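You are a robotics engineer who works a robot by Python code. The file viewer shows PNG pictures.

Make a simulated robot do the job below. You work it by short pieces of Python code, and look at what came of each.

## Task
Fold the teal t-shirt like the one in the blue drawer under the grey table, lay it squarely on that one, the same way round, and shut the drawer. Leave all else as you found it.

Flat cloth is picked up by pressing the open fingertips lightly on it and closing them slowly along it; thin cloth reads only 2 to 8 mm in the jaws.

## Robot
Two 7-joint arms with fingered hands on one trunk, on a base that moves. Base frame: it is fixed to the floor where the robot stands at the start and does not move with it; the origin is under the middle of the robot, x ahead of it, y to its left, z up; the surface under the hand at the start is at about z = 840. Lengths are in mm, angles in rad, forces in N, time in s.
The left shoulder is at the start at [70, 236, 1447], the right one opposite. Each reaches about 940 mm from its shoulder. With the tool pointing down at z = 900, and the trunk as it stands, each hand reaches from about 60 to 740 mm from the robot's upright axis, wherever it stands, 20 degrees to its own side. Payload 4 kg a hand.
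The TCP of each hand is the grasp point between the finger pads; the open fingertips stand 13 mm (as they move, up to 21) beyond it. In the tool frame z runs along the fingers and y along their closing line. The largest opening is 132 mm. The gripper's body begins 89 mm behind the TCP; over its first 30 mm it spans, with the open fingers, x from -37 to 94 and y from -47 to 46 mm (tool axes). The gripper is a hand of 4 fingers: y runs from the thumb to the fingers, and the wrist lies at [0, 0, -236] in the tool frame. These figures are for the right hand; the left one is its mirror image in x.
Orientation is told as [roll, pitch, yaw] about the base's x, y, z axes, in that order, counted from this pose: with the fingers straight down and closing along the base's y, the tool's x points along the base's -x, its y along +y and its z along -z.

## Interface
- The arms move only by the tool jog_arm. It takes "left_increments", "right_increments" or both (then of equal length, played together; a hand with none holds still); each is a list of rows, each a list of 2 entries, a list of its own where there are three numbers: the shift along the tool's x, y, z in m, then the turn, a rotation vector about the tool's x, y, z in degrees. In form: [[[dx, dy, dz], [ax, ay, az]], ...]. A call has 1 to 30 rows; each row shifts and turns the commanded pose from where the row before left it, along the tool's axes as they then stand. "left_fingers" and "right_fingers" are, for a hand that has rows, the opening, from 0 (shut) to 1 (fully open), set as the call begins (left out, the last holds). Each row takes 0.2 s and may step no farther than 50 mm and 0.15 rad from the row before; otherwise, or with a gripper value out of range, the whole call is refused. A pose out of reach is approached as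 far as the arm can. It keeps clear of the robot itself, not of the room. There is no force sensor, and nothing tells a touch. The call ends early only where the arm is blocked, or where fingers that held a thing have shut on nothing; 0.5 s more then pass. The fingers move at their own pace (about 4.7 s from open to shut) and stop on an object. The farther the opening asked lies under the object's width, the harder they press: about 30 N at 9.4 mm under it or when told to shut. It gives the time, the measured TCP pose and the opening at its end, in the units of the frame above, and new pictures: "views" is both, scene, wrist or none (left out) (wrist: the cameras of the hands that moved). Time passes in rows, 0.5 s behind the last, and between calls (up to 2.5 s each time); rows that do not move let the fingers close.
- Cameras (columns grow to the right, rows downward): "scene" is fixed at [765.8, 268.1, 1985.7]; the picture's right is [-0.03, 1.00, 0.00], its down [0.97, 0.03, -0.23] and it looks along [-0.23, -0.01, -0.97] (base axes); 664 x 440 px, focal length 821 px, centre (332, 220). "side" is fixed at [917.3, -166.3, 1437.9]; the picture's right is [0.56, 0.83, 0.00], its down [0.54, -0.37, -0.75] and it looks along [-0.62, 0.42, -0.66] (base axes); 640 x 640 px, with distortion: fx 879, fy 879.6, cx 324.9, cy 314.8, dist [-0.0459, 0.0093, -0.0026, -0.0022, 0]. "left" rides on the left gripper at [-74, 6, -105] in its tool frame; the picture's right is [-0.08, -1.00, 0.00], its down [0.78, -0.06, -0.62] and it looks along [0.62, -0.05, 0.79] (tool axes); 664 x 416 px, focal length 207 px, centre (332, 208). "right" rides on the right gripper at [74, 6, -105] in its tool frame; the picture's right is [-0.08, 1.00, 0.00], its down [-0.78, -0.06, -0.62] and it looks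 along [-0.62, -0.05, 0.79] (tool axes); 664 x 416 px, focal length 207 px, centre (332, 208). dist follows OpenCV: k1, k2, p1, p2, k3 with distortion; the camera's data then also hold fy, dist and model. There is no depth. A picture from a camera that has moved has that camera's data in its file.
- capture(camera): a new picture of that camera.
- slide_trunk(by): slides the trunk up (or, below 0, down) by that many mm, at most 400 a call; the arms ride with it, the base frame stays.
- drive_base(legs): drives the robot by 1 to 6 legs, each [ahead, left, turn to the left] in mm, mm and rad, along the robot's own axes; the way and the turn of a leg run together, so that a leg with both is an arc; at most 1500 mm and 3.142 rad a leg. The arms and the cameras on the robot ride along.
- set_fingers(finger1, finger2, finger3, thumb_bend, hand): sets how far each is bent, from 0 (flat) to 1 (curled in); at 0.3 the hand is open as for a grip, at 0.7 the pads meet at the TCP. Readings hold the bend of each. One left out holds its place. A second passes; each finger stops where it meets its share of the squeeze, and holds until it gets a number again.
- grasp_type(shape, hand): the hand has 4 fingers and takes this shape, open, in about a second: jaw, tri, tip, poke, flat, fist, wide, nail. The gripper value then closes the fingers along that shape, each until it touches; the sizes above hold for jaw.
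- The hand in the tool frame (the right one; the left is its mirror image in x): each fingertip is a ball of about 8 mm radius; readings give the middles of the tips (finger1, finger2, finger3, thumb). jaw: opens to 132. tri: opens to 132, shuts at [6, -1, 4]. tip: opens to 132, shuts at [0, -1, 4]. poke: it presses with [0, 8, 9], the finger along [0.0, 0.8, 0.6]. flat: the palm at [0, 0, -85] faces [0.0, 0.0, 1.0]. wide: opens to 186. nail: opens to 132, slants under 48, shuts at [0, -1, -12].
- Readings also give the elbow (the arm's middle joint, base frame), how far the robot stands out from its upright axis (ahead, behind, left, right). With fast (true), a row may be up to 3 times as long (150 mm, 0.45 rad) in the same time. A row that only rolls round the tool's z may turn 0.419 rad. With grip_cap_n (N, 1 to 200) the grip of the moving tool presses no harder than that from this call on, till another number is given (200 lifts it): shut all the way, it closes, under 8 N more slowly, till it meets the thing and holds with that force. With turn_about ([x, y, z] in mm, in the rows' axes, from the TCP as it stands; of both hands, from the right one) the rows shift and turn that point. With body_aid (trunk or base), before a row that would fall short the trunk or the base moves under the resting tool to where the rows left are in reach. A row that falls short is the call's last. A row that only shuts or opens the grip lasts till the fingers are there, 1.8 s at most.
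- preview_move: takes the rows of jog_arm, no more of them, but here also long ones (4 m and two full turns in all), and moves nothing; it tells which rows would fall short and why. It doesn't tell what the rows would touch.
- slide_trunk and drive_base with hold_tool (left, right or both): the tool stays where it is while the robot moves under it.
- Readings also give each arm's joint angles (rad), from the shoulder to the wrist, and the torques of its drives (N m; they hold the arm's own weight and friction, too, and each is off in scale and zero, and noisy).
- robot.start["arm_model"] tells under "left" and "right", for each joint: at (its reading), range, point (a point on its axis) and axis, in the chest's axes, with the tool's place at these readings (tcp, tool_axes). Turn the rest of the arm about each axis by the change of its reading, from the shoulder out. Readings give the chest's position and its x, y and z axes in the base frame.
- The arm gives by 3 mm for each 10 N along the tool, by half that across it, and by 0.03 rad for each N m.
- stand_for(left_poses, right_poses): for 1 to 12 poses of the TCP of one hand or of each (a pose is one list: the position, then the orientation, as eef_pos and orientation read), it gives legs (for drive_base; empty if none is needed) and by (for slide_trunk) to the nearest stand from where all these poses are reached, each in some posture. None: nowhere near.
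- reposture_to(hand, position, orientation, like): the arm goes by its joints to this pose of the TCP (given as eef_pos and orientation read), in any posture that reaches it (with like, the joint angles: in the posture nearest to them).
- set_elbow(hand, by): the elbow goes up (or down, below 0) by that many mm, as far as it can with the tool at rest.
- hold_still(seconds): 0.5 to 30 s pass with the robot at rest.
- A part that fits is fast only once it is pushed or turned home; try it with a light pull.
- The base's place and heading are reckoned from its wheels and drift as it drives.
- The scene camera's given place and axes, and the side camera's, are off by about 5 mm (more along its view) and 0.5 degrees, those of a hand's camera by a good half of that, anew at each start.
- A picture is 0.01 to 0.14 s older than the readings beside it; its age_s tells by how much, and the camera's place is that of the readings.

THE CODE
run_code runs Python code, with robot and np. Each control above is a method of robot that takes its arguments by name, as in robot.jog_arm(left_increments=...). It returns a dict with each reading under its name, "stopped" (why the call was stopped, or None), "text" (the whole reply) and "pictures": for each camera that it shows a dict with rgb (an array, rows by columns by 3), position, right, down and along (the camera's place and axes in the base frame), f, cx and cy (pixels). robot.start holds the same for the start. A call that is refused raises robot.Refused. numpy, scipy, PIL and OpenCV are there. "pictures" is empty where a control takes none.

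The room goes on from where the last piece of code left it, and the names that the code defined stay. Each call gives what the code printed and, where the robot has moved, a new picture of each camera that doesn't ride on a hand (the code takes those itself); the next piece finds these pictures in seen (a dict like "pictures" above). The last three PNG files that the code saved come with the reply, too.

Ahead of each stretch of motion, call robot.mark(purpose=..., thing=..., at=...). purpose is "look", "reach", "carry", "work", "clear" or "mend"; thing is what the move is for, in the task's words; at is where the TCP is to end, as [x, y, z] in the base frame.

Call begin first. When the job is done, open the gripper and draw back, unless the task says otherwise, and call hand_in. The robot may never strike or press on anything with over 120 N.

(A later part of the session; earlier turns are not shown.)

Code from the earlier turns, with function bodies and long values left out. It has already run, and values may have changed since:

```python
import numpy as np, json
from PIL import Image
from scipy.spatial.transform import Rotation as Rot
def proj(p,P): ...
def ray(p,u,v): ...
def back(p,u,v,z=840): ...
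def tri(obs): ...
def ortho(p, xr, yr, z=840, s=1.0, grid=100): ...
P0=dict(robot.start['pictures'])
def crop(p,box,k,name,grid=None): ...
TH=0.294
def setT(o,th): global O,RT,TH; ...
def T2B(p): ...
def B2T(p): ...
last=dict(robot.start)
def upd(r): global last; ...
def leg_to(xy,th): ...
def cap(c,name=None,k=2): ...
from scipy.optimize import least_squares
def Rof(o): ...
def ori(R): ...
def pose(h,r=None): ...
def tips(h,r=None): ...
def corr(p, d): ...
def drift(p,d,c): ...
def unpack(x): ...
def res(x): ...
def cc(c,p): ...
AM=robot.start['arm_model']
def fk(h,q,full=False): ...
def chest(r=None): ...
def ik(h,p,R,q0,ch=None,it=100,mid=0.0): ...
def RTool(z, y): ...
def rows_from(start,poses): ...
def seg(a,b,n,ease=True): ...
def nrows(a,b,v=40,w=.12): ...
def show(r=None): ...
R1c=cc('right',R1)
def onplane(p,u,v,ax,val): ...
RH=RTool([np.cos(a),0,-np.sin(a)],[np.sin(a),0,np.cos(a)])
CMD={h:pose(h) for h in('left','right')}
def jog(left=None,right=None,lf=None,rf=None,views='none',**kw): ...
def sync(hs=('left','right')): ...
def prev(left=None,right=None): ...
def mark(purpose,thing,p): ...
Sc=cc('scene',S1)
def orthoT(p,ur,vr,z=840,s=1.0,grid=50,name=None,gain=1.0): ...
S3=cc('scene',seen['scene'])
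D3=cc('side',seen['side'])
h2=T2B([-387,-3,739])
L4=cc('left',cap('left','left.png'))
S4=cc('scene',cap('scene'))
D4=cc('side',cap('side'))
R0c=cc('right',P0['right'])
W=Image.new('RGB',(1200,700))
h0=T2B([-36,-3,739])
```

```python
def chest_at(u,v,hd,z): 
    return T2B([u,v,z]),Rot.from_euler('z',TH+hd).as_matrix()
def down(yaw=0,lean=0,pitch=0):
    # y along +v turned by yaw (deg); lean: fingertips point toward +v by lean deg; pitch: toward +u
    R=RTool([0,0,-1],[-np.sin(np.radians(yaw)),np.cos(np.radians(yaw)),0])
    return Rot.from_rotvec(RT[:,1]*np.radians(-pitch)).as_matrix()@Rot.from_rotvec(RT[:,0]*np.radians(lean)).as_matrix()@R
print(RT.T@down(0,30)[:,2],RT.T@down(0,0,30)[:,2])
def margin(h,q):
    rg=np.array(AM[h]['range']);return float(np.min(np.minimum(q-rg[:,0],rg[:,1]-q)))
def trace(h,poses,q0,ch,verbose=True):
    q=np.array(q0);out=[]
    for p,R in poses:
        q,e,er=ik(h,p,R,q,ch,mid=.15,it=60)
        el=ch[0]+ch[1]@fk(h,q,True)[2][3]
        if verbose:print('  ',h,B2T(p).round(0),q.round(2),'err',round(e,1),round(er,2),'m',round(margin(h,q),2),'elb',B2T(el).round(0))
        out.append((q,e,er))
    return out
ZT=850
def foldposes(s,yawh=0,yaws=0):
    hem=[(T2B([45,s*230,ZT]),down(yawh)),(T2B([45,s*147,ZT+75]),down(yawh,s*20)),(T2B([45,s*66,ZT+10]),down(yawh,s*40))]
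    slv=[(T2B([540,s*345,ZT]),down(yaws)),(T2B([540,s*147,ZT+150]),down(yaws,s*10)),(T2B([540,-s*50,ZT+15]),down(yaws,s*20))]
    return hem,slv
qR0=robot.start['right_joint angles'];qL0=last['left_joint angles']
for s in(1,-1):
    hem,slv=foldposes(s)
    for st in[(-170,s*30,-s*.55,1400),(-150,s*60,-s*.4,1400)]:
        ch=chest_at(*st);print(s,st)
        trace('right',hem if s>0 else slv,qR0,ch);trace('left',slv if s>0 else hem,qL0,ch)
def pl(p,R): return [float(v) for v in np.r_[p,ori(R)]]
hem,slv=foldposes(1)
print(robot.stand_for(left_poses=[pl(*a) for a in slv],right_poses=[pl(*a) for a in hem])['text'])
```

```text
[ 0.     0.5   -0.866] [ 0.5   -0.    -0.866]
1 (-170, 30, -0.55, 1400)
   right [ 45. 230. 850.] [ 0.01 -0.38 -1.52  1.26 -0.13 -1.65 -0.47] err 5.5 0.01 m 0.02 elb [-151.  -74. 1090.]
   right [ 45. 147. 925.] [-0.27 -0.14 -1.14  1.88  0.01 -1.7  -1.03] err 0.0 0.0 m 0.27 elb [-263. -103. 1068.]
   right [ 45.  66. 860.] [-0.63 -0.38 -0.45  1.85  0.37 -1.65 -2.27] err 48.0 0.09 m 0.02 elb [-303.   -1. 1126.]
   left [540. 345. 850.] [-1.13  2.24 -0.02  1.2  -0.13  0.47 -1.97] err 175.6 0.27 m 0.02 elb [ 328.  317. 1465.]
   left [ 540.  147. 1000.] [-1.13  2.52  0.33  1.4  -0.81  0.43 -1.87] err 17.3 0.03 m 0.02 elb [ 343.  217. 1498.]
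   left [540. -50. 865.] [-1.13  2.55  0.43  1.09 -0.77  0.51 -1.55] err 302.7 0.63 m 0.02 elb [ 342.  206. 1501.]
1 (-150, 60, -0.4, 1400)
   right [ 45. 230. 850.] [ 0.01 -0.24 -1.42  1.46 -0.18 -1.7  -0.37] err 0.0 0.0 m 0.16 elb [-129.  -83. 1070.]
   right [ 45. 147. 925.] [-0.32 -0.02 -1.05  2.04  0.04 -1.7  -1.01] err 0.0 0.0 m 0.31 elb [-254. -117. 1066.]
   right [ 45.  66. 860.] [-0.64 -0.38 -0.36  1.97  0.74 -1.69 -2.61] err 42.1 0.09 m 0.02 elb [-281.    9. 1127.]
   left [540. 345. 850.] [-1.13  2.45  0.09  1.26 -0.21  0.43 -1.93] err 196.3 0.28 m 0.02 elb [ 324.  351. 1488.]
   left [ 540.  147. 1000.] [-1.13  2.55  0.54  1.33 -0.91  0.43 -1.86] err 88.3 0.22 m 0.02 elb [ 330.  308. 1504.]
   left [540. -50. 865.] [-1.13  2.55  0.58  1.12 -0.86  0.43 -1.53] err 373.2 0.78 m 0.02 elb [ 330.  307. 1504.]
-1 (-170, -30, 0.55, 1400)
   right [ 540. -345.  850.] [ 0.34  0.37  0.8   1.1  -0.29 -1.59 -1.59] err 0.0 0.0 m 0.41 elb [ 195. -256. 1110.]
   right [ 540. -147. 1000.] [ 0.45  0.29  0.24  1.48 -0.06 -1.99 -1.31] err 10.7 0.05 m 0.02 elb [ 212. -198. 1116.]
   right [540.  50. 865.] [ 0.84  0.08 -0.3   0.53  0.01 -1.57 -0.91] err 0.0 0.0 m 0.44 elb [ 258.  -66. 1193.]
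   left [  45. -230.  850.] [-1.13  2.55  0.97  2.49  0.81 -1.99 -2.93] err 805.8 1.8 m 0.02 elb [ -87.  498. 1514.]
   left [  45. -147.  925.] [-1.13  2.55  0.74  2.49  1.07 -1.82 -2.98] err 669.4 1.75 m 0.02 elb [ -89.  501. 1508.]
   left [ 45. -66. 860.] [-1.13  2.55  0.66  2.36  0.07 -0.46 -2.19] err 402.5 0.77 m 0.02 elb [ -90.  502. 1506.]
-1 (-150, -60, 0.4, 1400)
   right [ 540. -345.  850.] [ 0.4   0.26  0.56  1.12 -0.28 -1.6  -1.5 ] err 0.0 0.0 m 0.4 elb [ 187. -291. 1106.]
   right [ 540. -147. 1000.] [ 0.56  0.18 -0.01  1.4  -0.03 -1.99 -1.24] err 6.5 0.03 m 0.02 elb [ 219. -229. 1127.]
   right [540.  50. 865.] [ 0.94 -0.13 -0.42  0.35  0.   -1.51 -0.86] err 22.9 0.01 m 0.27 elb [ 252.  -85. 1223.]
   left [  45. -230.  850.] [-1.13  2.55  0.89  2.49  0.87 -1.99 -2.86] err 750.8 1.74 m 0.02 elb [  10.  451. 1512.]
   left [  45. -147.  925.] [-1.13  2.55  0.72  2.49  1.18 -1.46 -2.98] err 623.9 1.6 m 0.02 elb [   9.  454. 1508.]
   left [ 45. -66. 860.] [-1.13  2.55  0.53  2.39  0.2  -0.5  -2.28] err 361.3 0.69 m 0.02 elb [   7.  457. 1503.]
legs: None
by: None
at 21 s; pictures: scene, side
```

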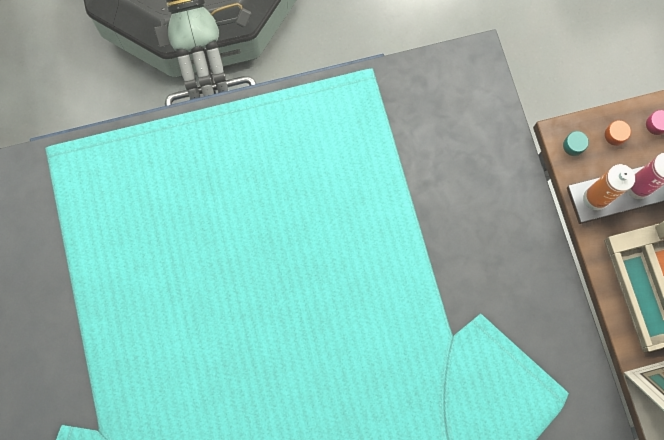

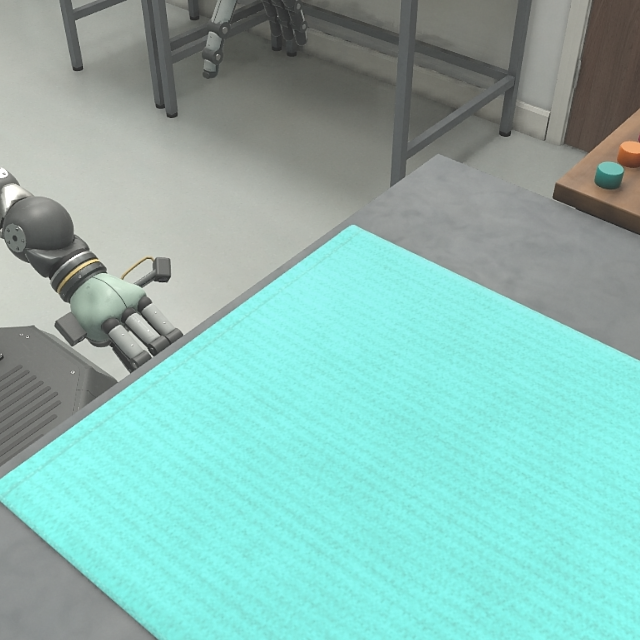

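```python
def rodr(a,t):
    K=np.array([[0,-a[2],a[1]],[a[2],0,-a[0]],[-a[1],a[0],0]]);return np.eye(3)+np.sin(t)*K+(1-np.cos(t))*K@K
AMN={h:dict(ax=np.array(AM[h]['axis'])/np.linalg.norm(AM[h]['axis'],axis=1)[:,None],pt=np.array(AM[h]['point']),at=np.array(AM[h]['at']),tcp=np.array(AM[h]['tcp']),Rt=Rot.from_matrix(np.array(AM[h]['tool_axes']).T).as_matrix(),rg=np.array(AM[h]['range'])) for h in AM}
def fk(h,q,full=False):
    m=AMN[h];R=np.eye(3);t=np.zeros(3);P=np.zeros((7,3));A=np.zeros((7,3))
    for i in range(7):
        a=m['ax'][i];p=m['pt'][i];P[i]=R@p+t;A[i]=R@a
        Ri=rodr(a,q[i]-m['at'][i]);t=R@(p-Ri@p)+t;R=R@Ri
    tcp=R@m['tcp']+t;Rt=R@m['Rt']
    return (tcp,Rt,P,A) if full else (tcp,Rt)
def logm(R):
    c=np.clip((np.trace(R)-1)/2,-1,1);t=np.arccos(c);v=np.array([R[2,1]-R[1,2],R[0,2]-R[2,0],R[1,0]-R[0,1]])
    return v*(.5 if t<1e-6 else t/(2*max(np.sin(t),1e-6)))
def ik(h,p,R,q0,ch=None,it=60,mid=.15):
    c,C=ch or chest();p=C.T@(p-c);R=C.T@R;rg=AMN[h]['rg'];m0=rg.mean(1);hw=(rg[:,1]-rg[:,0])/2
    w=0.01
    def f(q):
        t,Rt=fk(h,q);s=(q-m0)/hw
        return np.r_[(t-p)/300,logm(Rt@R.T),w*s**5]
    def J(q):
        t,Rt,P,A=fk(h,q,True);s=(q-m0)/hw
        return np.r_[np.cross(A,t-P).T/300,A.T,np.diag(w*5*s**4/hw)]
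    s=least_squares(f,np.clip(q0,rg[:,0]+.03,rg[:,1]-.03),J,bounds=(rg[:,0]+.02,rg[:,1]-.02),max_nfev=it,xtol=1e-4,ftol=1e-5)
    return s.x,np.linalg.norm(s.fun[:3])*300,np.linalg.norm(s.fun[3:6])
print(fk('left',qR0),fk('right',qR0))
QN=np.array([0.2,0.4,-0.3,1.5,0,-1.6,-1.2])
import time;t0=time.time()
hem,slv=foldposes(1)
for st in[(-170,30,-.55,1400),(-150,100,-.4,1400),(-150,150,-.6,1350)]:
    ch=chest_at(*st);print(st)
    trace('right',hem,QN,ch);trace('left',slv,QN*[1,1,1,1,1,1,-1],ch)
print(time.time()-t0)
```

```text
(array([ 473.773,   70.671, -451.091]), array([[ 1.   , -0.004,  0.001],
       [-0.004, -1.   ,  0.006],
       [ 0.001, -0.006, -1.   ]])) (array([ 473.58 ,  -73.623, -451.336]), array([[-1.   , -0.005,  0.001],
       [-0.005,  1.   , -0.003],
       [-0.001, -0.003, -1.   ]]))
(-170, 30, -0.55, 1400)
   right [ 45. 230. 850.] [ 0.01 -0.38 -1.54  1.27  0.   -1.65 -0.57] err 1.1 0.0 m 0.02 elb [-152.  -74. 1090.]
   right [ 45. 147. 925.] [-0.21 -0.12 -1.23  1.87  0.29 -1.71 -1.21] err 0.0 0.0 m 0.28 elb [-252. -114. 1064.]
   right [ 45.  66. 860.] [-0.44 -0.38 -0.64  1.75  1.28 -1.72 -2.88] err 0.7 0.0 m 0.02 elb [-256.  -24. 1104.]
   left [540. 345. 850.] [ 0.51  0.36  0.67  0.91  0.94 -1.5   0.44] err 0.0 0.0 m 0.51 elb [ 233.  223. 1136.]
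   left [ 540.  147. 1000.] [ 0.44  0.3   0.22  1.46  0.   -1.99  1.79] err 9.0 0.02 m 0.02 elb [ 210.  200. 1116.]
   left [540. -50. 865.] [ 0.87  0.03 -0.3   0.45  0.36 -1.52  1.91] err 0.0 0.0 m 0.42 elb [ 253.   46. 1201.]
(-150, 100, -0.4, 1400)
   right [ 45. 230. 850.] [ 0.02 -0.13 -1.44  1.59  0.04 -1.73 -0.57] err 0.0 0.0 m 0.27 elb [-140.  -78. 1060.]
   right [ 45. 147. 925.] [-0.29  0.05 -1.06  2.12  0.35 -1.73 -1.29] err 0.0 0.0 m 0.28 elb [-257. -103. 1062.]
   right [ 45.  66. 860.] [-0.52 -0.34 -0.38  1.96  1.06 -1.82 -2.81] err 0.1 0.0 m 0.06 elb [-257.   25. 1104.]
   left [540. 345. 850.] [ 0.53  0.19  0.35  0.99  0.93 -1.55  0.64] err 0.0 0.0 m 0.46 elb [ 213.  283. 1124.]
   left [ 540.  147. 1000.] [ 0.6   0.15 -0.07  1.33  0.   -1.99  1.94] err 3.2 0.01 m 0.02 elb [ 224.  248. 1135.]
   left [540. -50. 865.] [ 1.03 -0.2  -0.41  0.18  0.   -1.38  2.32] err 27.0 0.07 m 0.15 elb [ 251.   95. 1253.]
(-150, 150, -0.6, 1350)
   right [ 45. 230. 850.] [ 0.02 -0.1  -1.46  1.78  0.03 -1.88 -0.74] err 0.0 0.0 m 0.13 elb [-185.  -36. 1008.]
   right [ 45. 147. 925.] [-0.27 -0.01 -1.02  2.21  0.24 -1.95 -1.4 ] err 0.1 0.0 m 0.06 elb [-277.  -15. 1011.]
   right [ 45.  66. 860.] [-0.51 -0.38 -0.31  2.07  0.38 -1.99 -2.36] err 0.6 0.0 m 0.02 elb [-257.  103. 1057.]
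   left [540. 345. 850.] [ 0.27  0.22  0.63  1.45  0.05 -1.8   1.46] err 0.0 0.0 m 0.21 elb [ 185.  319. 1035.]
   left [ 540.  147. 1000.] [ 0.51  0.23  0.08  1.48  0.   -1.99  1.98] err 43.1 0.1 m 0.02 elb [ 243.  264. 1073.]
   left [540. -50. 865.] [ 1.1  -0.08 -0.31  0.19  0.   -1.51  2.35] err 4.9 0.01 m 0.15 elb [ 281.   94. 1220.]
0.12161874771118164
at 21 s; pictures: none, as the robot has not moved
```

```python
print('legs',B2T(back(R1c,268,131,0)),B2T(back(R1c,430,117,0)))
def hand(az,lean=0,pitch=0):
    # closing axis (thumb->fingers) at az deg from +u toward +v; lean about that axis (fingertips toward its left, +v for az=0)
    y=np.array([np.cos(np.radians(az)),np.sin(np.radians(az)),0]);R=RTool([0,0,-1],y)
    R=R@Rot.from_rotvec([0,np.radians(lean),0]).as_matrix()
    return R@Rot.from_rotvec([np.radians(-pitch),0,0]).as_matrix()
print(RT.T@hand(0,30)[:,2],RT.T@hand(0,0,30)[:,2])
rng=np.random.default_rng(0)
def foldposes(s,l0=0,l1=35,l2=25):
    hem=[(T2B([75,s*238,ZT]),hand(0,s*l0)),(T2B([75,s*150,ZT+75]),hand(0,s*(l0+l1)/2)),(T2B([75,s*62,ZT+10]),hand(0,s*l1))]
    slv=[(T2B([505,s*343,ZT]),hand(s*32)),(T2B([500,s*150,ZT+165]),hand(0,s*l2/2,15)),(T2B([500,-s*40,ZT+15]),hand(-s*32,s*l2))]
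    return hem,slv
def score(h,poses,ch,seeds):
    best=None
    for q0 in seeds:
        o=trace(h,poses,q0,ch,False)
        sc=min(margin(h,q)-e/20-er*5-max(0,.6-q[3])*.5 for q,e,er in o)
        if best is None or sc>best[0]:best=(sc,q0,o)
    return best
seeds=[np.array([0.2,0.4,-0.3,1.5,0,-1.6,0]),np.array([0.3,1.0,-1.3,1.8,0.3,-1.2,0])]
hem,slv=foldposes(1);out=[]
for u0 in(-130,-170,-220):
  for v0 in(0,80,160):
    for hd in(-.2,-.4,-.6,-.8):
      for z in(1326,1390,1446):
        ch=chest_at(u0,v0,hd,z)
        a=score('right',hem,ch,seeds[:1]);b=score('left',slv,ch,seeds[:1])
        out.append((min(a[0],b[0]),a[0],b[0],u0,v0,hd,z))
out.sort(reverse=True)
for o in out[:15]:print(np.round(o,2))
ch=chest_at(*out[0][3:]);trace('right',hem,seeds[0],ch);trace('left',slv,seeds[0],ch);
```

```text
legs [  38.851 -418.207    0.   ] [ 40.307 414.115   0.   ]
[ 0.     0.5   -0.866] [ 0.5    0.    -0.866]
[   0.09    0.11    0.09 -130.    160.     -0.6  1446.  ]
[   0.08    0.11    0.08 -130.    160.     -0.8  1446.  ]
[   0.06    0.12    0.06 -170.     80.     -0.4  1390.  ]
[   0.04    0.04    0.13 -130.     80.     -0.8  1446.  ]
[   0.04    0.04    0.12 -170.    160.     -0.8  1446.  ]
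[   0.03    0.03    0.04 -220.    160.     -0.8  1390.  ]
[   0.03    0.08    0.03 -130.     80.     -0.2  1390.  ]
[   0.02    0.05    0.02 -170.     80.     -0.6  1390.  ]
[  -0.05   -0.05    0.21 -130.      0.     -0.2  1446.  ]
[  -0.06   -0.06    0.12 -130.     80.     -0.6  1446.  ]
[  -0.15    0.08   -0.15 -170.    160.     -0.6  1390.  ]
[  -0.16    0.15   -0.16 -130.     80.     -0.4  1390.  ]
[  -0.17   -0.17   -0.11 -170.     80.     -0.8  1390.  ]
[  -0.2    -0.2     0.07 -130.      0.     -0.2  1390.  ]
[  -0.25    0.1    -0.25 -130.    160.     -0.4  1390.  ]
   right [ 75. 238. 850.] [ 0.01 -0.09 -1.43  1.52 -0.01 -1.61  0.84] err 0.0 0.0 m 0.31 elb [-168.  -27. 1103.]
   right [ 75. 150. 925.] [-0.3   0.01 -0.98  1.98  0.38 -1.7  -0.02] err 0.0 0.0 m 0.3 elb [-267.   -8. 1108.]
   right [ 75.  62. 860.] [-0.33 -0.29 -0.39  1.73  1.06 -1.81 -1.33] err 0.0 0.0 m 0.12 elb [-214.   63. 1125.]
   left [505. 343. 850.] [ 0.2   0.12  0.52  1.33  0.83 -1.57 -0.2 ] err 0.0 0.0 m 0.43 elb [ 169.  308. 1117.]
   left [ 500.  150. 1015.] [ 0.21  0.31 -0.14  1.81  0.01 -1.91  0.65] err 0.0 0.0 m 0.09 elb [ 197.  344. 1129.]
   left [500. -40. 865.] [ 0.82 -0.02 -0.64  0.5  -0.4  -1.42  0.87] err 0.0 0.0 m 0.38 elb [ 265.  141. 1228.]
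at 21 s; pictures: none, as the robot has not moved
```

```python
def base_T():
    x_,y_,h_=last['robot x, y, heading'];p=B2T([x_,y_,0]);return p[0],p[1],h_-TH
def carry_to_now(p,R,st):
    # pose that the hand must have now to be at (p,R) once the base stands at st
    c1,C1=chest_at(st[0],st[1],st[2],0);u,v,hd=base_T();c0,C0=chest_at(u,v,hd,0)
    return c0+C0@C1.T@(p-c1),C0@C1.T@R
ST1=(-150,110,-.5)
pr,Rr=carry_to_now(T2B([110,60,905]),hand(0),ST1);print(B2T(pr))
mark('clear','blue drawer handle',pr)
jog(right=[CMD['right']],rf=0.33);print(last['right_grip_width'],last['right_fingertips'])
a=(CMD['right'][0]-RH[:,2]*75,RH)
path=seg(CMD['right'],a,3,False)+seg(a,(pr,Rr),nrows(a,(pr,Rr),42,.125))
prev(right=path)
```

```text
[-423.889   78.16   905.   ]
right err(T) [-1.5 -0.6  0.3] rot [-0.    -0.002 -0.005]
48.0 [[23.2, 32.7, 5.0], [0.0, 33.9, 5.2], [-23.2, 34.0, 5.0], [-0.7, -31.6, 3.1]]
right hand would fall short: row 12, 13 (row 12: joint 6 at its end (1 is at the shoulder); short by 10.0 mm and 0.035 rad; another posture of the arm reaches the last pose; with body_aid the robot looks for a place from which the rows are in reach)
right fingertips at the last pose, as now bent (base frame): [[-117.0, 77.0, 900.0], [-100.0, 61.0, 900.0], [-84.0, 45.0, 900.0], [-147.0, 15.0, 901.0]]
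at 23 s; pictures: scene, side
```

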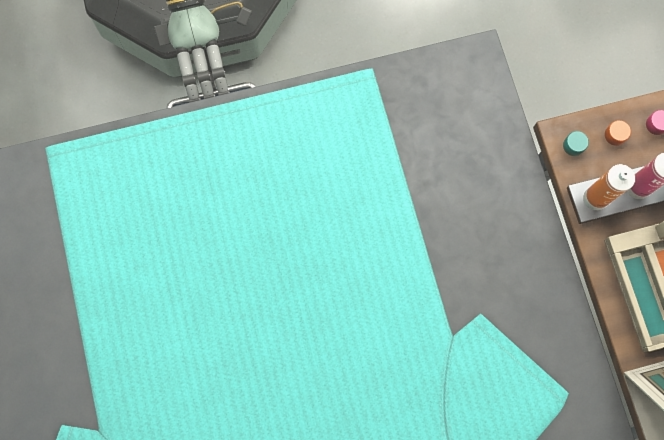

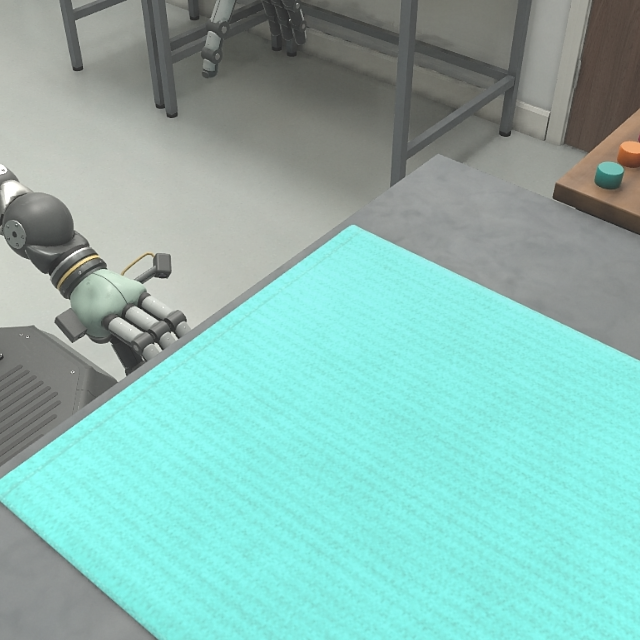

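```python
pr,Rr=carry_to_now(T2B([100,120,835]),hand(0),ST1);print(B2T(pr))
path=seg(CMD['right'],a,3,False)+seg(a,(pr,Rr),nrows(a,(pr,Rr),42,.125))
r=prev(right=path)
if 'every row' in r['text']:
    mark('clear','blue drawer handle',pr)
    jog(right=path,rf=0.5)
    pl_,Rl=carry_to_now(T2B([400,200,1010]),hand(-45),ST1)
    mark('reach','teal t-shirt',pl_)
    upd(robot.slide_trunk(by=95));sync();show()
    q,e,er=ik('left',pl_,Rl,seeds[0]);print(B2T(pl_),q,e,er)
```

```text
[-460.998  126.459  835.   ]
every row is in reach
right fingertips at the last pose, as now bent (base frame): [[-167.0, 112.0, 830.0], [-150.0, 96.0, 830.0], [-134.0, 80.0, 830.0], [-197.0, 50.0, 831.0]]
right err(T) [-0.7 -0.7 -0.4] rot [-0.002 -0.003 -0.001]
t 29.1 stopped None base [-344.0, -109.5, 0.281] chest [-345.0, -104.2, 1421.0]
left T [-258.9  377.8 1029.6] z [-0.002  0.005 -1.   ] y [0.004 1.    0.005] w 132.0 q [-0.892, 2.197, 0.347, 2.079, -0.845, 0.045, -2.227] elb [-423.  512. 1532.]
right T [-460.7  125.4  929.1] z [ 0.004 -0.003 -1.   ] y [0.884 0.468 0.002] w 65.6 q [0.119, 0.012, -1.333, 1.89, 0.335, -1.923, 0.524] elb [-563. -207. 1077.]
[-233.736  338.006 1010.   ] [ 0.027  0.008  0.264  2.049 -0.    -1.987 -0.555] 24.09176430894656 0.09026236656791387
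at 29 s; pictures: scene, side
```

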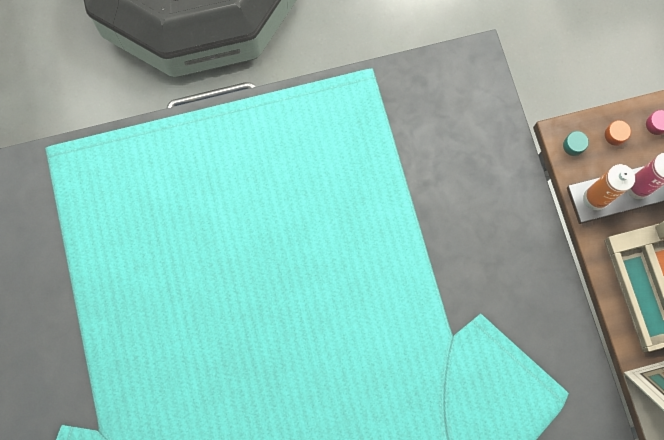

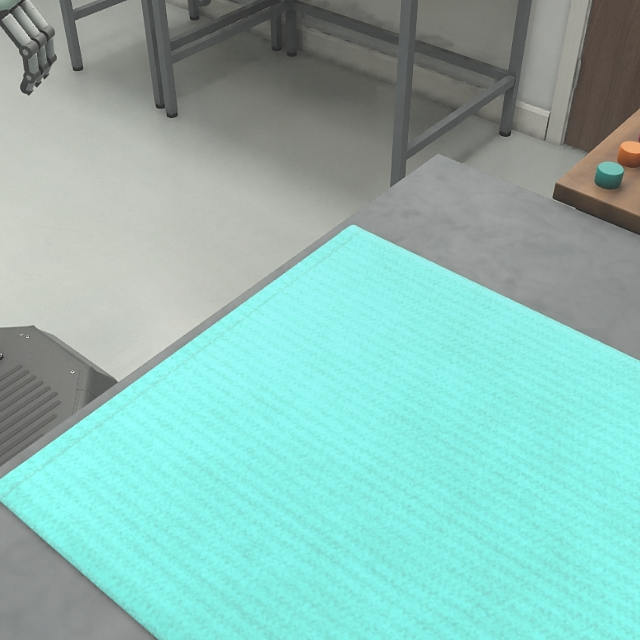

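```python
pl_,Rl=carry_to_now(T2B([430,190,975]),hand(-45,0,12),ST1)
q,e,er=ik('left',pl_,Rl,seeds[0]);print(B2T(pl_),q,e,er)
Sa=cc('scene',seen['scene'])
W=Image.new('RGB',(1200,600))
for i,p in enumerate((Sc,Sa)): W.paste(orthoT(p,(-80,-5),(-150,150),z=744,s=.25,grid=20),(0,300*i))
W.save('o.png')
if e<1:
    r=upd(robot.reposture_to(hand='left',position=[float(v) for v in pl_],orientation=[float(v) for v in ori(Rl)],like=[float(v) for v in q]));sync();show()
    L6=cc('left',cap('left','left.png'))
```

```text
[-202.555  343.271  975.   ] [ 0.047  0.004  0.261  1.989  0.343 -1.873 -0.872] 0.03366389056311851 0.00013290447949556366
Traceback (most recent call last):
  File "code22", line 9, in <module>
    r=upd(robot.reposture_to(hand='left',position=[float(v) for v in pl_],orientation=[float(v) for v in ori(Rl)],like=[float(v) for v in q]));sync();show()
          ~~~~~~~~~~~~~~~~~~^^^^^^^^^^^^^^^^^^^^^^^^^^^^^^^^^^^^^^^^^^^^^^^^^^^^^^^^^^^^^^^^^^^^^^^^^^^^^^^^^^^^^^^^^^^^^^^^^^^^^^^^^^^^^^^^^
Refused: it found no way there; nothing moved
at 29 s; pictures: scene, side, o.png
```

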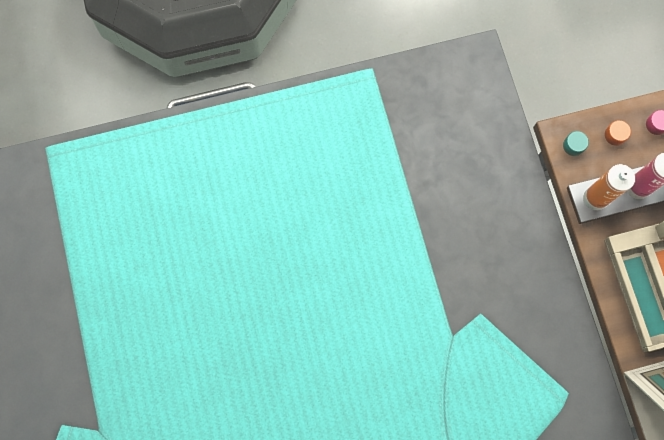

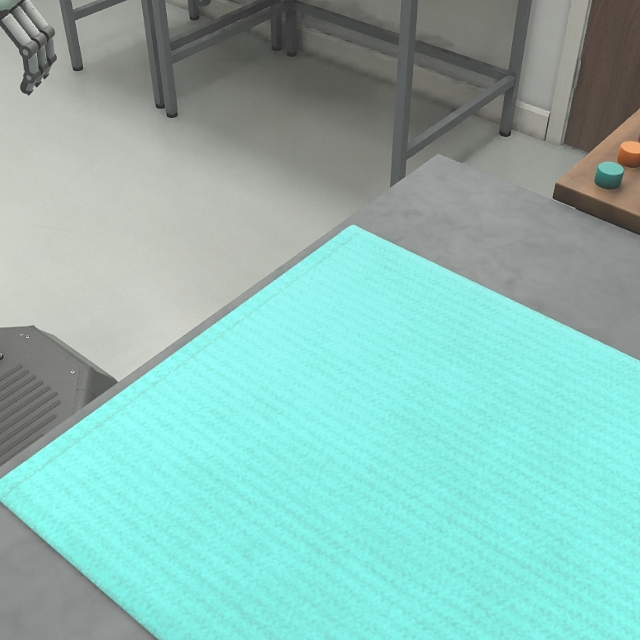

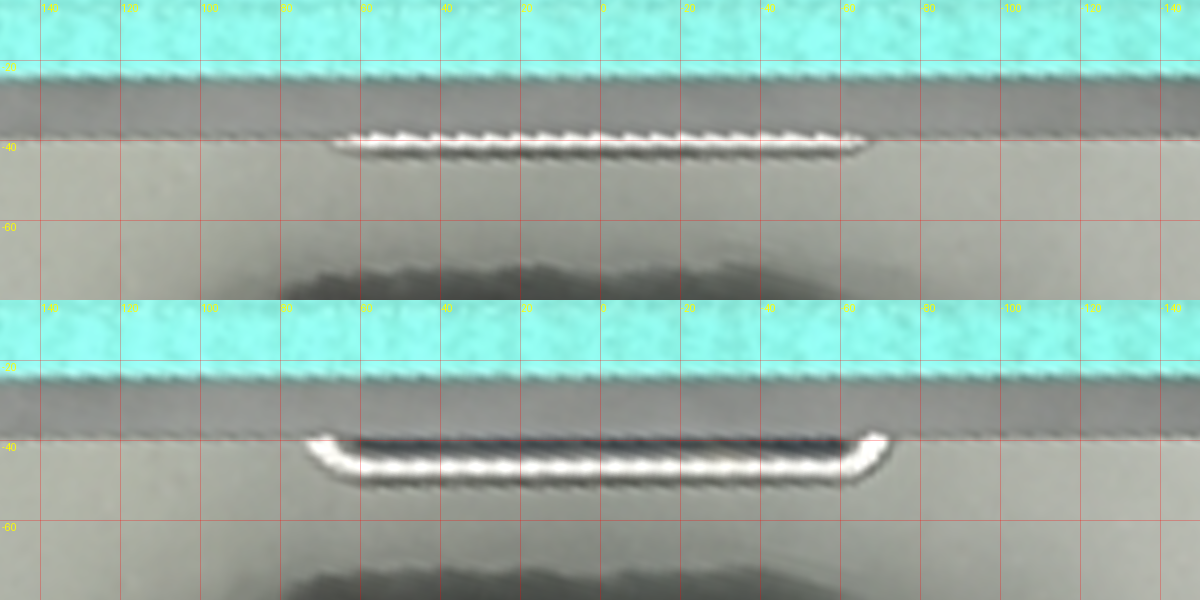

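```python
qc=np.array(last['left_joint angles']);ch=chest()
def jl(q1,q2,h='left'):
    P=np.array([B2T(ch[0]+ch[1]@fk(h,q1+(q2-q1)*s)[0]) for s in np.linspace(0,1,21)])
    d=P[-1]-P[0];t=np.clip((P-P[0])@d/(d@d),0,1);dev=np.linalg.norm(P-P[0]-t[:,None]*d,axis=1).max()
    return dev,min(P[0,2],P[-1,2])-P[:,2].min(),P
print(jl(qc,q)[:2]);print(jl(qc,q)[2][::2].round(0))
# self-motion from here
def selfm(h,q,sgn,n=80):
    t0,R0=fk(h,q);out=[];prevn=None
    for k in range(n):
        t,Rt,P,A=fk(h,q,True);J=np.r_[np.cross(A,t-P).T/300,A.T];nv=np.linalg.svd(J)[2][-1]
        if prevn is None:
            nv=nv*np.sign((fk(h,q+.01*nv,True)[2][3][2]-P[3][2])*sgn)
        elif nv@prevn<0:nv=-nv
        prevn=nv;q=q+.08*nv
        for _ in range(2):
            t,Rt,P,A=fk(h,q,True);J=np.r_[np.cross(A,t-P).T/300,A.T];q=q+np.linalg.pinv(J)@np.r_[(t0-t)/300,logm(R0@Rt.T)]
        out.append((q.copy(),P[3][2],margin(h,q)))
    return out
for o in selfm('left',qc,-1)[::5]:print(o[0].round(2),round(o[1]),round(o[2],2))
```

```text
(np.float64(281.47571325665956), np.float64(0.0))
[[-262.  376. 1032.]
 [-193.  392. 1053.]
 [-137.  425. 1088.]
 [-103.  473. 1125.]
 [ -95.  528. 1151.]
 [-110.  576. 1154.]
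 [-139.  603. 1130.]
 [-170.  597. 1085.]
 [-193.  550. 1032.]
 [-203.  462.  989.]
 [-202.  343.  975.]]
[-0.92  2.16  0.4   2.08 -0.89  0.03 -2.24] 103 0.24
[-1.08  2.03  0.67  2.06 -1.08 -0.02 -2.29] 61 0.08
[-1.29  1.95  0.96  2.05 -1.22 -0.07 -2.33] 27 -0.14
[-1.52  1.91  1.25  2.03 -1.33 -0.11 -2.36] -1 -0.37
[-1.77  1.89  1.55  2.02 -1.42 -0.15 -2.37] -26 -0.62
[-2.01  1.91  1.85  2.01 -1.51 -0.19 -2.39] -51 -0.86
[-2.25  1.94  2.15  2.   -1.62 -0.24 -2.4 ] -79 -1.1
[-2.46  2.02  2.44  1.98 -1.75 -0.31 -2.42] -114 -1.31
[-2.62  2.15  2.72  1.95 -1.93 -0.4  -2.42] -158 -1.47
[-2.7   2.33  2.95  1.92 -2.16 -0.51 -2.39] -204 -1.55
[-2.71  2.52  3.13  1.88 -2.43 -0.62 -2.31] -242 -1.56
[-2.69  2.7   3.28  1.84 -2.71 -0.71 -2.19] -265 -1.53
[-2.64  2.86  3.4   1.82 -3.   -0.76 -2.03] -275 -1.54
[-2.59  3.02  3.53  1.82 -3.3  -0.76 -1.85] -275 -1.83
[-2.52  3.18  3.67  1.84 -3.58 -0.71 -1.69] -265 -2.12
[-2.43  3.33  3.83  1.88 -3.86 -0.62 -1.57] -243 -2.39
at 29 s; pictures: none, as the robot has not moved
```

```python
c=[]
for (u,v,z) in [(430,190,975),(480,230,990),(520,280,990),(450,300,990),(540,200,990),(400,260,1000)]:
  for pit in(0,15):
    p_,R_2=carry_to_now(T2B([u,v,z]),hand(-45,0,pit),ST1)
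    q,e,er=ik('left',p_,R_2,seeds[0])
    if e>1:continue
    for sg in(1,-1):
        for qq,ez,m in selfm('left',q,sg,30)[::2]:
            if m>.05:
                d,sk,_=jl(qc,qq);c.append((round(d),round(sk),round(m,2),u,v,z,pit,qq.round(2)))
c.sort(key=lambda t:t[0])
for t in c[:25]:print(t)
```

```text
(275, 0, 0.18, 430, 190, 975, 15, array([ 0.07, -0.16,  0.45,  2.02,  0.02, -1.82, -0.77]))
(275, 0, 0.18, 430, 190, 975, 15, array([ 0.09, -0.2 ,  0.51,  2.02, -0.11, -1.82, -0.7 ]))
(277, 0, 0.18, 430, 190, 975, 15, array([ 0.05, -0.12,  0.39,  2.02,  0.15, -1.83, -0.83]))
(277, 0, 0.17, 430, 190, 975, 15, array([ 0.12, -0.23,  0.56,  2.02, -0.24, -1.83, -0.64]))
(279, 0, 0.18, 430, 190, 975, 15, array([ 0.04, -0.07,  0.34,  2.02,  0.28, -1.83, -0.9 ]))
(279, 0, 0.14, 430, 190, 975, 15, array([ 0.15, -0.27,  0.62,  2.01, -0.36, -1.83, -0.58]))
(283, 0, 0.17, 430, 190, 975, 15, array([ 0.03, -0.03,  0.28,  2.01,  0.4 , -1.83, -0.96]))
(283, 0, 0.1, 430, 190, 975, 15, array([ 0.18, -0.3 ,  0.69,  2.01, -0.49, -1.84, -0.52]))
(287, 0, 0.16, 430, 190, 975, 15, array([ 0.03,  0.02,  0.23,  2.01,  0.53, -1.84, -1.02]))
(289, 0, 0.07, 430, 190, 975, 15, array([ 0.22, -0.33,  0.75,  2.  , -0.61, -1.85, -0.46]))
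(293, 0, 0.15, 430, 190, 975, 15, array([ 0.03,  0.06,  0.18,  2.  ,  0.66, -1.86, -1.08]))
(299, 0, 0.14, 430, 190, 975, 15, array([ 0.03,  0.11,  0.12,  1.99,  0.79, -1.87, -1.14]))
(305, 0, 0.06, 400, 260, 1000, 15, array([-0.02, -0.07,  0.48,  2.16,  0.36, -1.95, -1.11]))
(306, 0, 0.12, 430, 190, 975, 15, array([ 0.03,  0.17,  0.07,  1.98,  0.91, -1.89, -1.2 ]))
(306, 0, 0.06, 400, 260, 1000, 15, array([ 0.01, -0.12,  0.54,  2.16,  0.24, -1.95, -1.06]))
(309, 0, 0.06, 400, 260, 1000, 15, array([ 0.04, -0.17,  0.61,  2.16,  0.11, -1.94, -1.01]))
(313, 0, 0.1, 430, 190, 975, 15, array([ 0.04,  0.22,  0.01,  1.96,  1.04, -1.91, -1.26]))
(314, 0, 0.07, 400, 260, 1000, 15, array([ 0.08, -0.22,  0.67,  2.16, -0.01, -1.94, -0.97]))
(320, 0, 0.06, 400, 260, 1000, 15, array([ 0.12, -0.26,  0.74,  2.16, -0.14, -1.94, -0.92]))
(321, 0, 0.07, 430, 190, 975, 15, array([ 0.05,  0.28, -0.05,  1.95,  1.16, -1.94, -1.31]))
(328, 0, 0.06, 400, 260, 1000, 15, array([ 0.16, -0.3 ,  0.81,  2.16, -0.26, -1.95, -0.87]))
(332, 0, 0.14, 480, 230, 990, 15, array([ 0.2 , -0.06,  0.53,  1.9 ,  0.12, -1.86, -0.93]))
(332, 0, 0.14, 480, 230, 990, 15, array([ 0.22, -0.1 ,  0.58,  1.9 , -0.01, -1.86, -0.86]))
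(334, 0, 0.14, 480, 230, 990, 15, array([ 0.19, -0.03,  0.48,  1.89,  0.25, -1.87, -1.  ]))
(334, 0, 0.14, 480, 230, 990, 15, array([ 0.25, -0.13,  0.64,  1.9 , -0.14, -1.86, -0.79]))
at 29 s; pictures: none, as the robot has not moved
```

```python
from scipy.optimize import minimize
def cost(q):
    d,sk,P=jl(qc,q);t,Rt=fk('left',q);p=ch[0]+ch[1]@t;R=ch[1]@Rt
    return (np.linalg.norm(p-pl_)/100)**2+(np.linalg.norm(logm(R@Rl.T))/.4)**2+(max(0,d-175)/10)**2+(max(0,sk-30)/10)**2+(max(0,960-P[-1,2])/10)**2+(max(0,q[1]-.9)/.1)**2
rg=AMN['left']['rg'];best=[]
for s0 in([0.05,0,.3,2,.3,-1.8,-.8],[0.2,.8,-.5,2,.3,-1.5,-.8],[0.,.5,-.3,1.6,-.5,-1.,-.8]):
    s=minimize(cost,s0,bounds=list(zip(rg[:,0]+.12,rg[:,1]-.12)),method='L-BFGS-B',options=dict(maxiter=60))
    t,Rt=fk('left',s.x);R=ch[1]@Rt
    print(round(s.fun,2),s.x.round(2),jl(qc,s.x)[:2],B2T(ch[0]+ch[1]@t).round(0),RT.T@R[:,2],RT.T@R[:,1]);best.append((s.fun,s.x))
```

```text
0.25 [-0.08 -0.12  0.34  2.12 -0.36 -1.72 -0.28] (np.float64(175.25063754334917), np.float64(0.0)) [-220.  319.  971.] [ 0.287  0.069 -0.955] [ 0.923 -0.286  0.257]
0.25 [-0.08 -0.12  0.34  2.12 -0.36 -1.72 -0.28] (np.float64(175.25071880282366), np.float64(0.0)) [-220.  319.  971.] [ 0.287  0.069 -0.955] [ 0.923 -0.286  0.257]
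0.25 [-0.08 -0.12  0.34  2.12 -0.36 -1.72 -0.28] (np.float64(175.25055784085907), np.float64(0.0)) [-220.  319.  971.] [ 0.287  0.069 -0.955] [ 0.923 -0.286  0.257]
at 29 s; pictures: none, as the robot has not moved
```

```python
q=best[0][1];t,Rt=fk('left',q);p_=ch[0]+ch[1]@t;R_2=ch[1]@Rt
mark('reach','teal t-shirt',p_)
r=upd(robot.reposture_to(hand='left',position=[float(v) for v in p_],orientation=[float(v) for v in ori(R_2)],like=[float(v) for v in q]));sync();show()
print(last['stands out'])
L6=cc('left',cap('left','left.png'));R6=cc('right',cap('right','right.png'))
```

```text
t 35.2 stopped None base [-344.0, -109.5, 0.281] chest [-345.5, -106.0, 1421.0]
left T [-219.8  318.5  969.7] z [ 0.283  0.071 -0.956] y [ 0.924 -0.287  0.252] w 132.0 q [-0.091, -0.115, 0.326, 2.129, -0.342, -1.719, -0.293] elb [-610.  208. 1074.]
right T [-461.2  125.6  929.8] z [ 0.003 -0.001 -1.   ] y [0.884 0.468 0.002] w 65.6 q [0.12, 0.009, -1.333, 1.888, 0.335, -1.925, 0.524] elb [-563. -206. 1077.]
[540.0, 290.0, 360.0, 300.0]
at 35 s; pictures: scene, side, left.png, right.png
```

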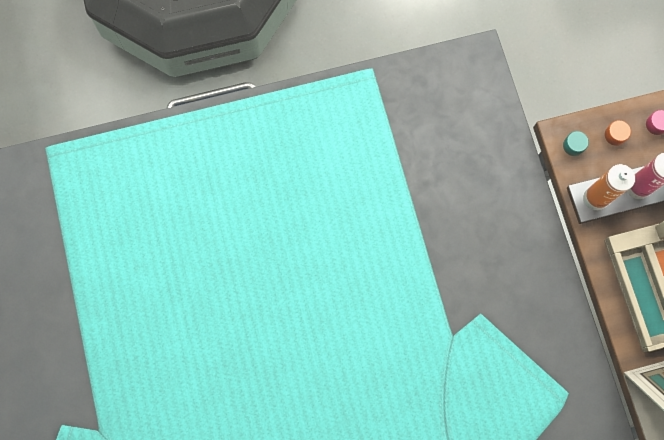

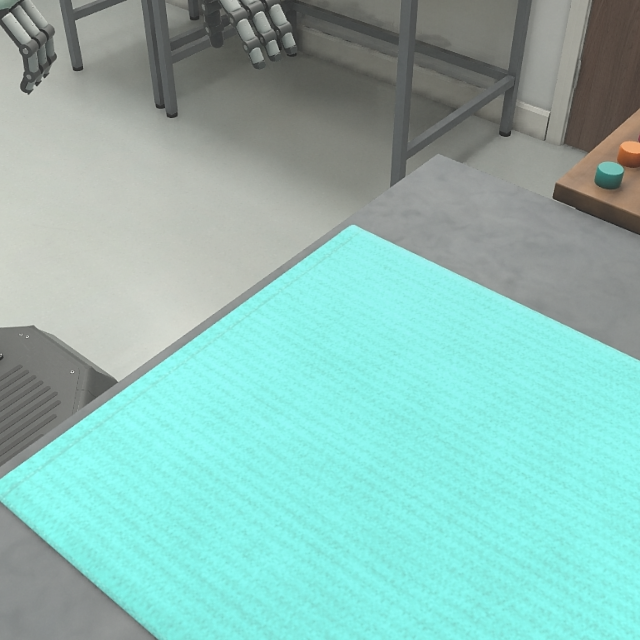

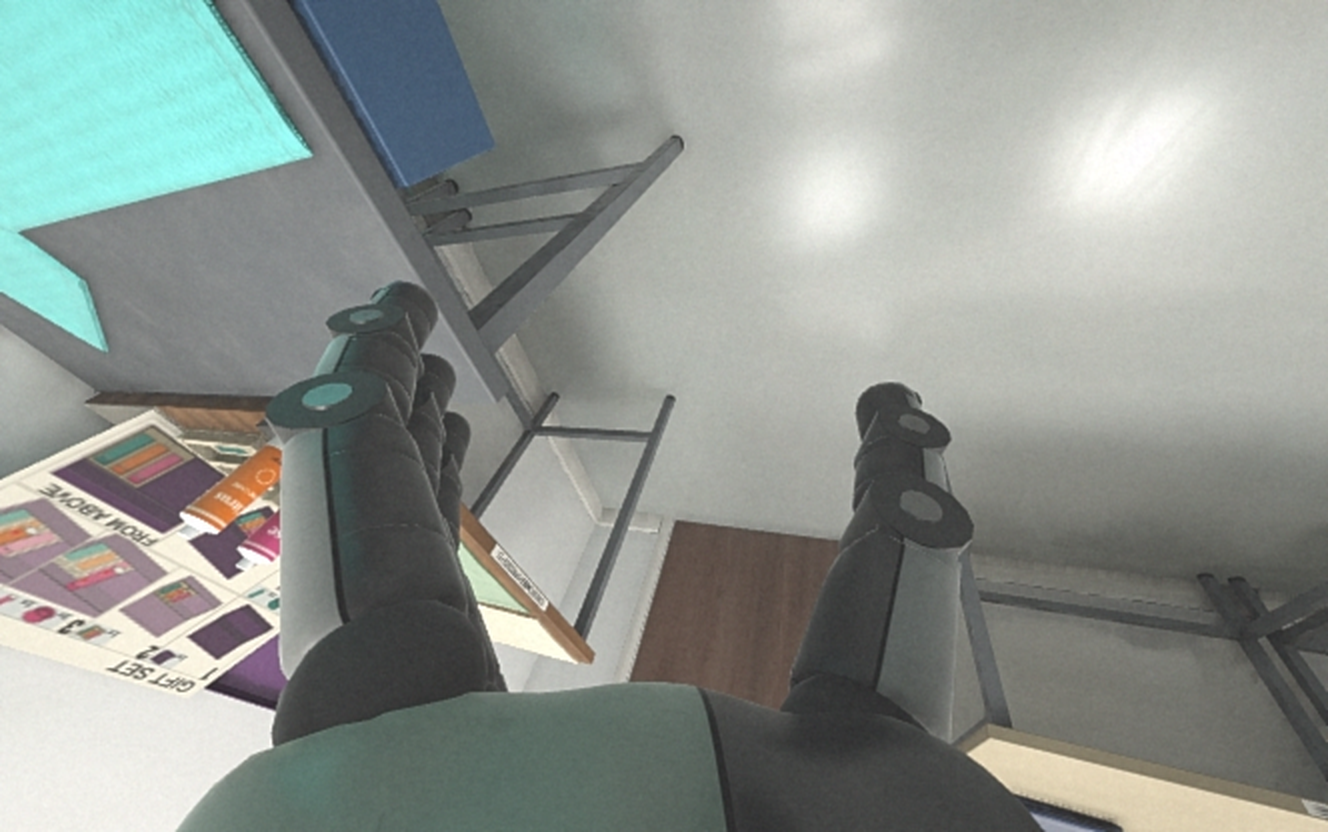

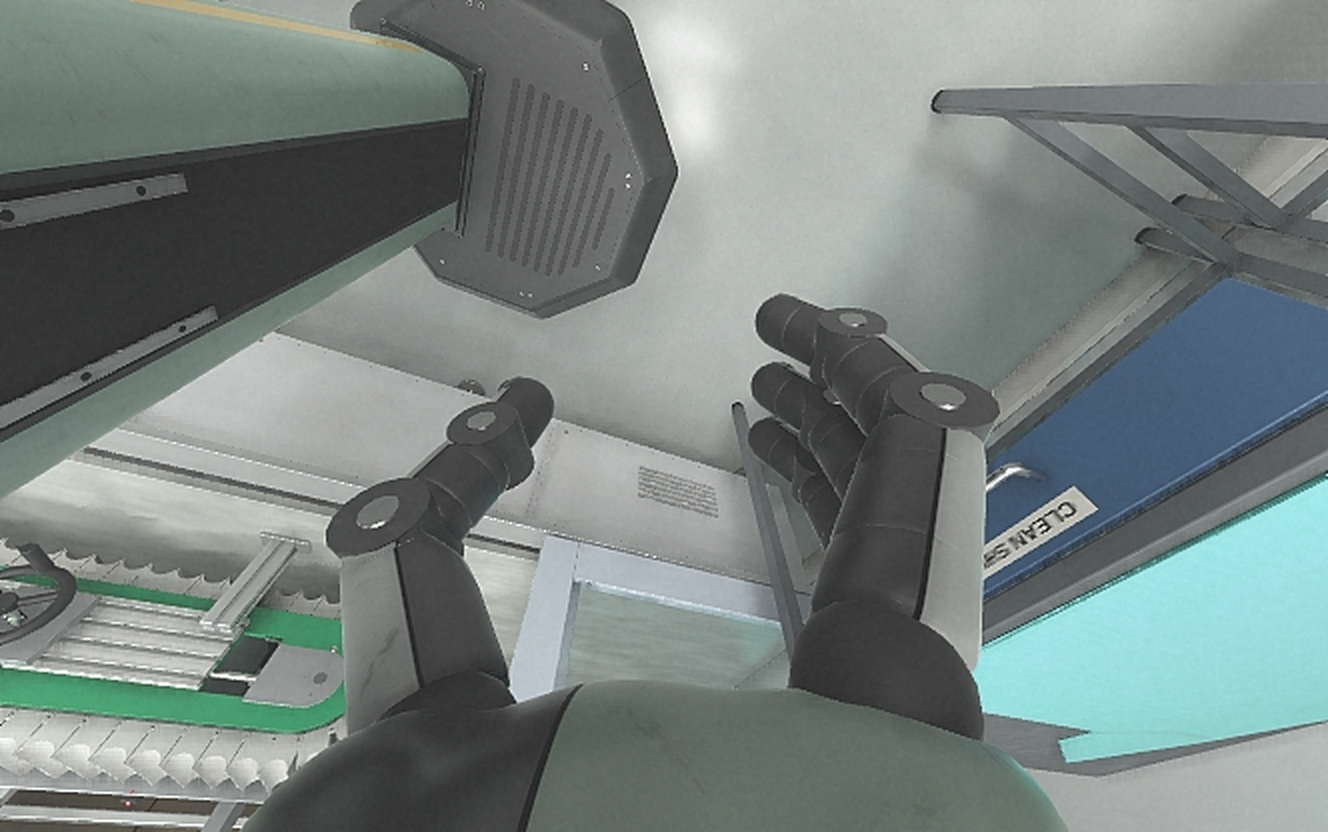

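```python
def go(st,purpose,thing,hand_='left',**kw):
    c1,C1=chest_at(st[0],st[1],st[2],0);u,v,hd=base_T();c0,C0=chest_at(u,v,hd,0)
    mark(purpose,thing,c1+C1@C0.T@(pose(hand_)[0]-c0))
    lg=leg_to(T2B([st[0],st[1],0]),TH+st[2]);print(lg)
    r=upd(robot.drive_base(legs=[lg],**kw));sync();show();print(base_T());return r
go(ST1,'reach','teal t-shirt')
L7=cc('left',cap('left','left.png'));R7=cc('right',cap('right','right.png'))
orthoT(L7,(300,760),(-250,450),z=840,s=.6,name='o.png')
```

```text
[486.9798144463207, 241.83092949218795, -0.48900000000000005]
t 38.9 stopped None base [131.5, 154.9, -0.204] chest [131.7, 155.5, 1421.2]
left T [406.9 178.9 970.8] z [ 0.282 -0.072 -0.957] y [ 0.679 -0.689  0.252] w 132.0 q [-0.089, -0.117, 0.328, 2.133, -0.342, -1.721, -0.297] elb [  10.  265. 1074.]
right T [102.8 122.3 930. ] z [ 0.002 -0.001 -1.   ] y [ 1.    -0.004  0.002] w 65.6 q [0.12, 0.009, -1.333, 1.888, 0.335, -1.925, 0.524] elb [-143. -122. 1077.]
(np.float64(-145.51674316673), np.float64(116.52200418010288), -0.496)
at 39 s; pictures: scene, side, left.png, right.png, o.png
```

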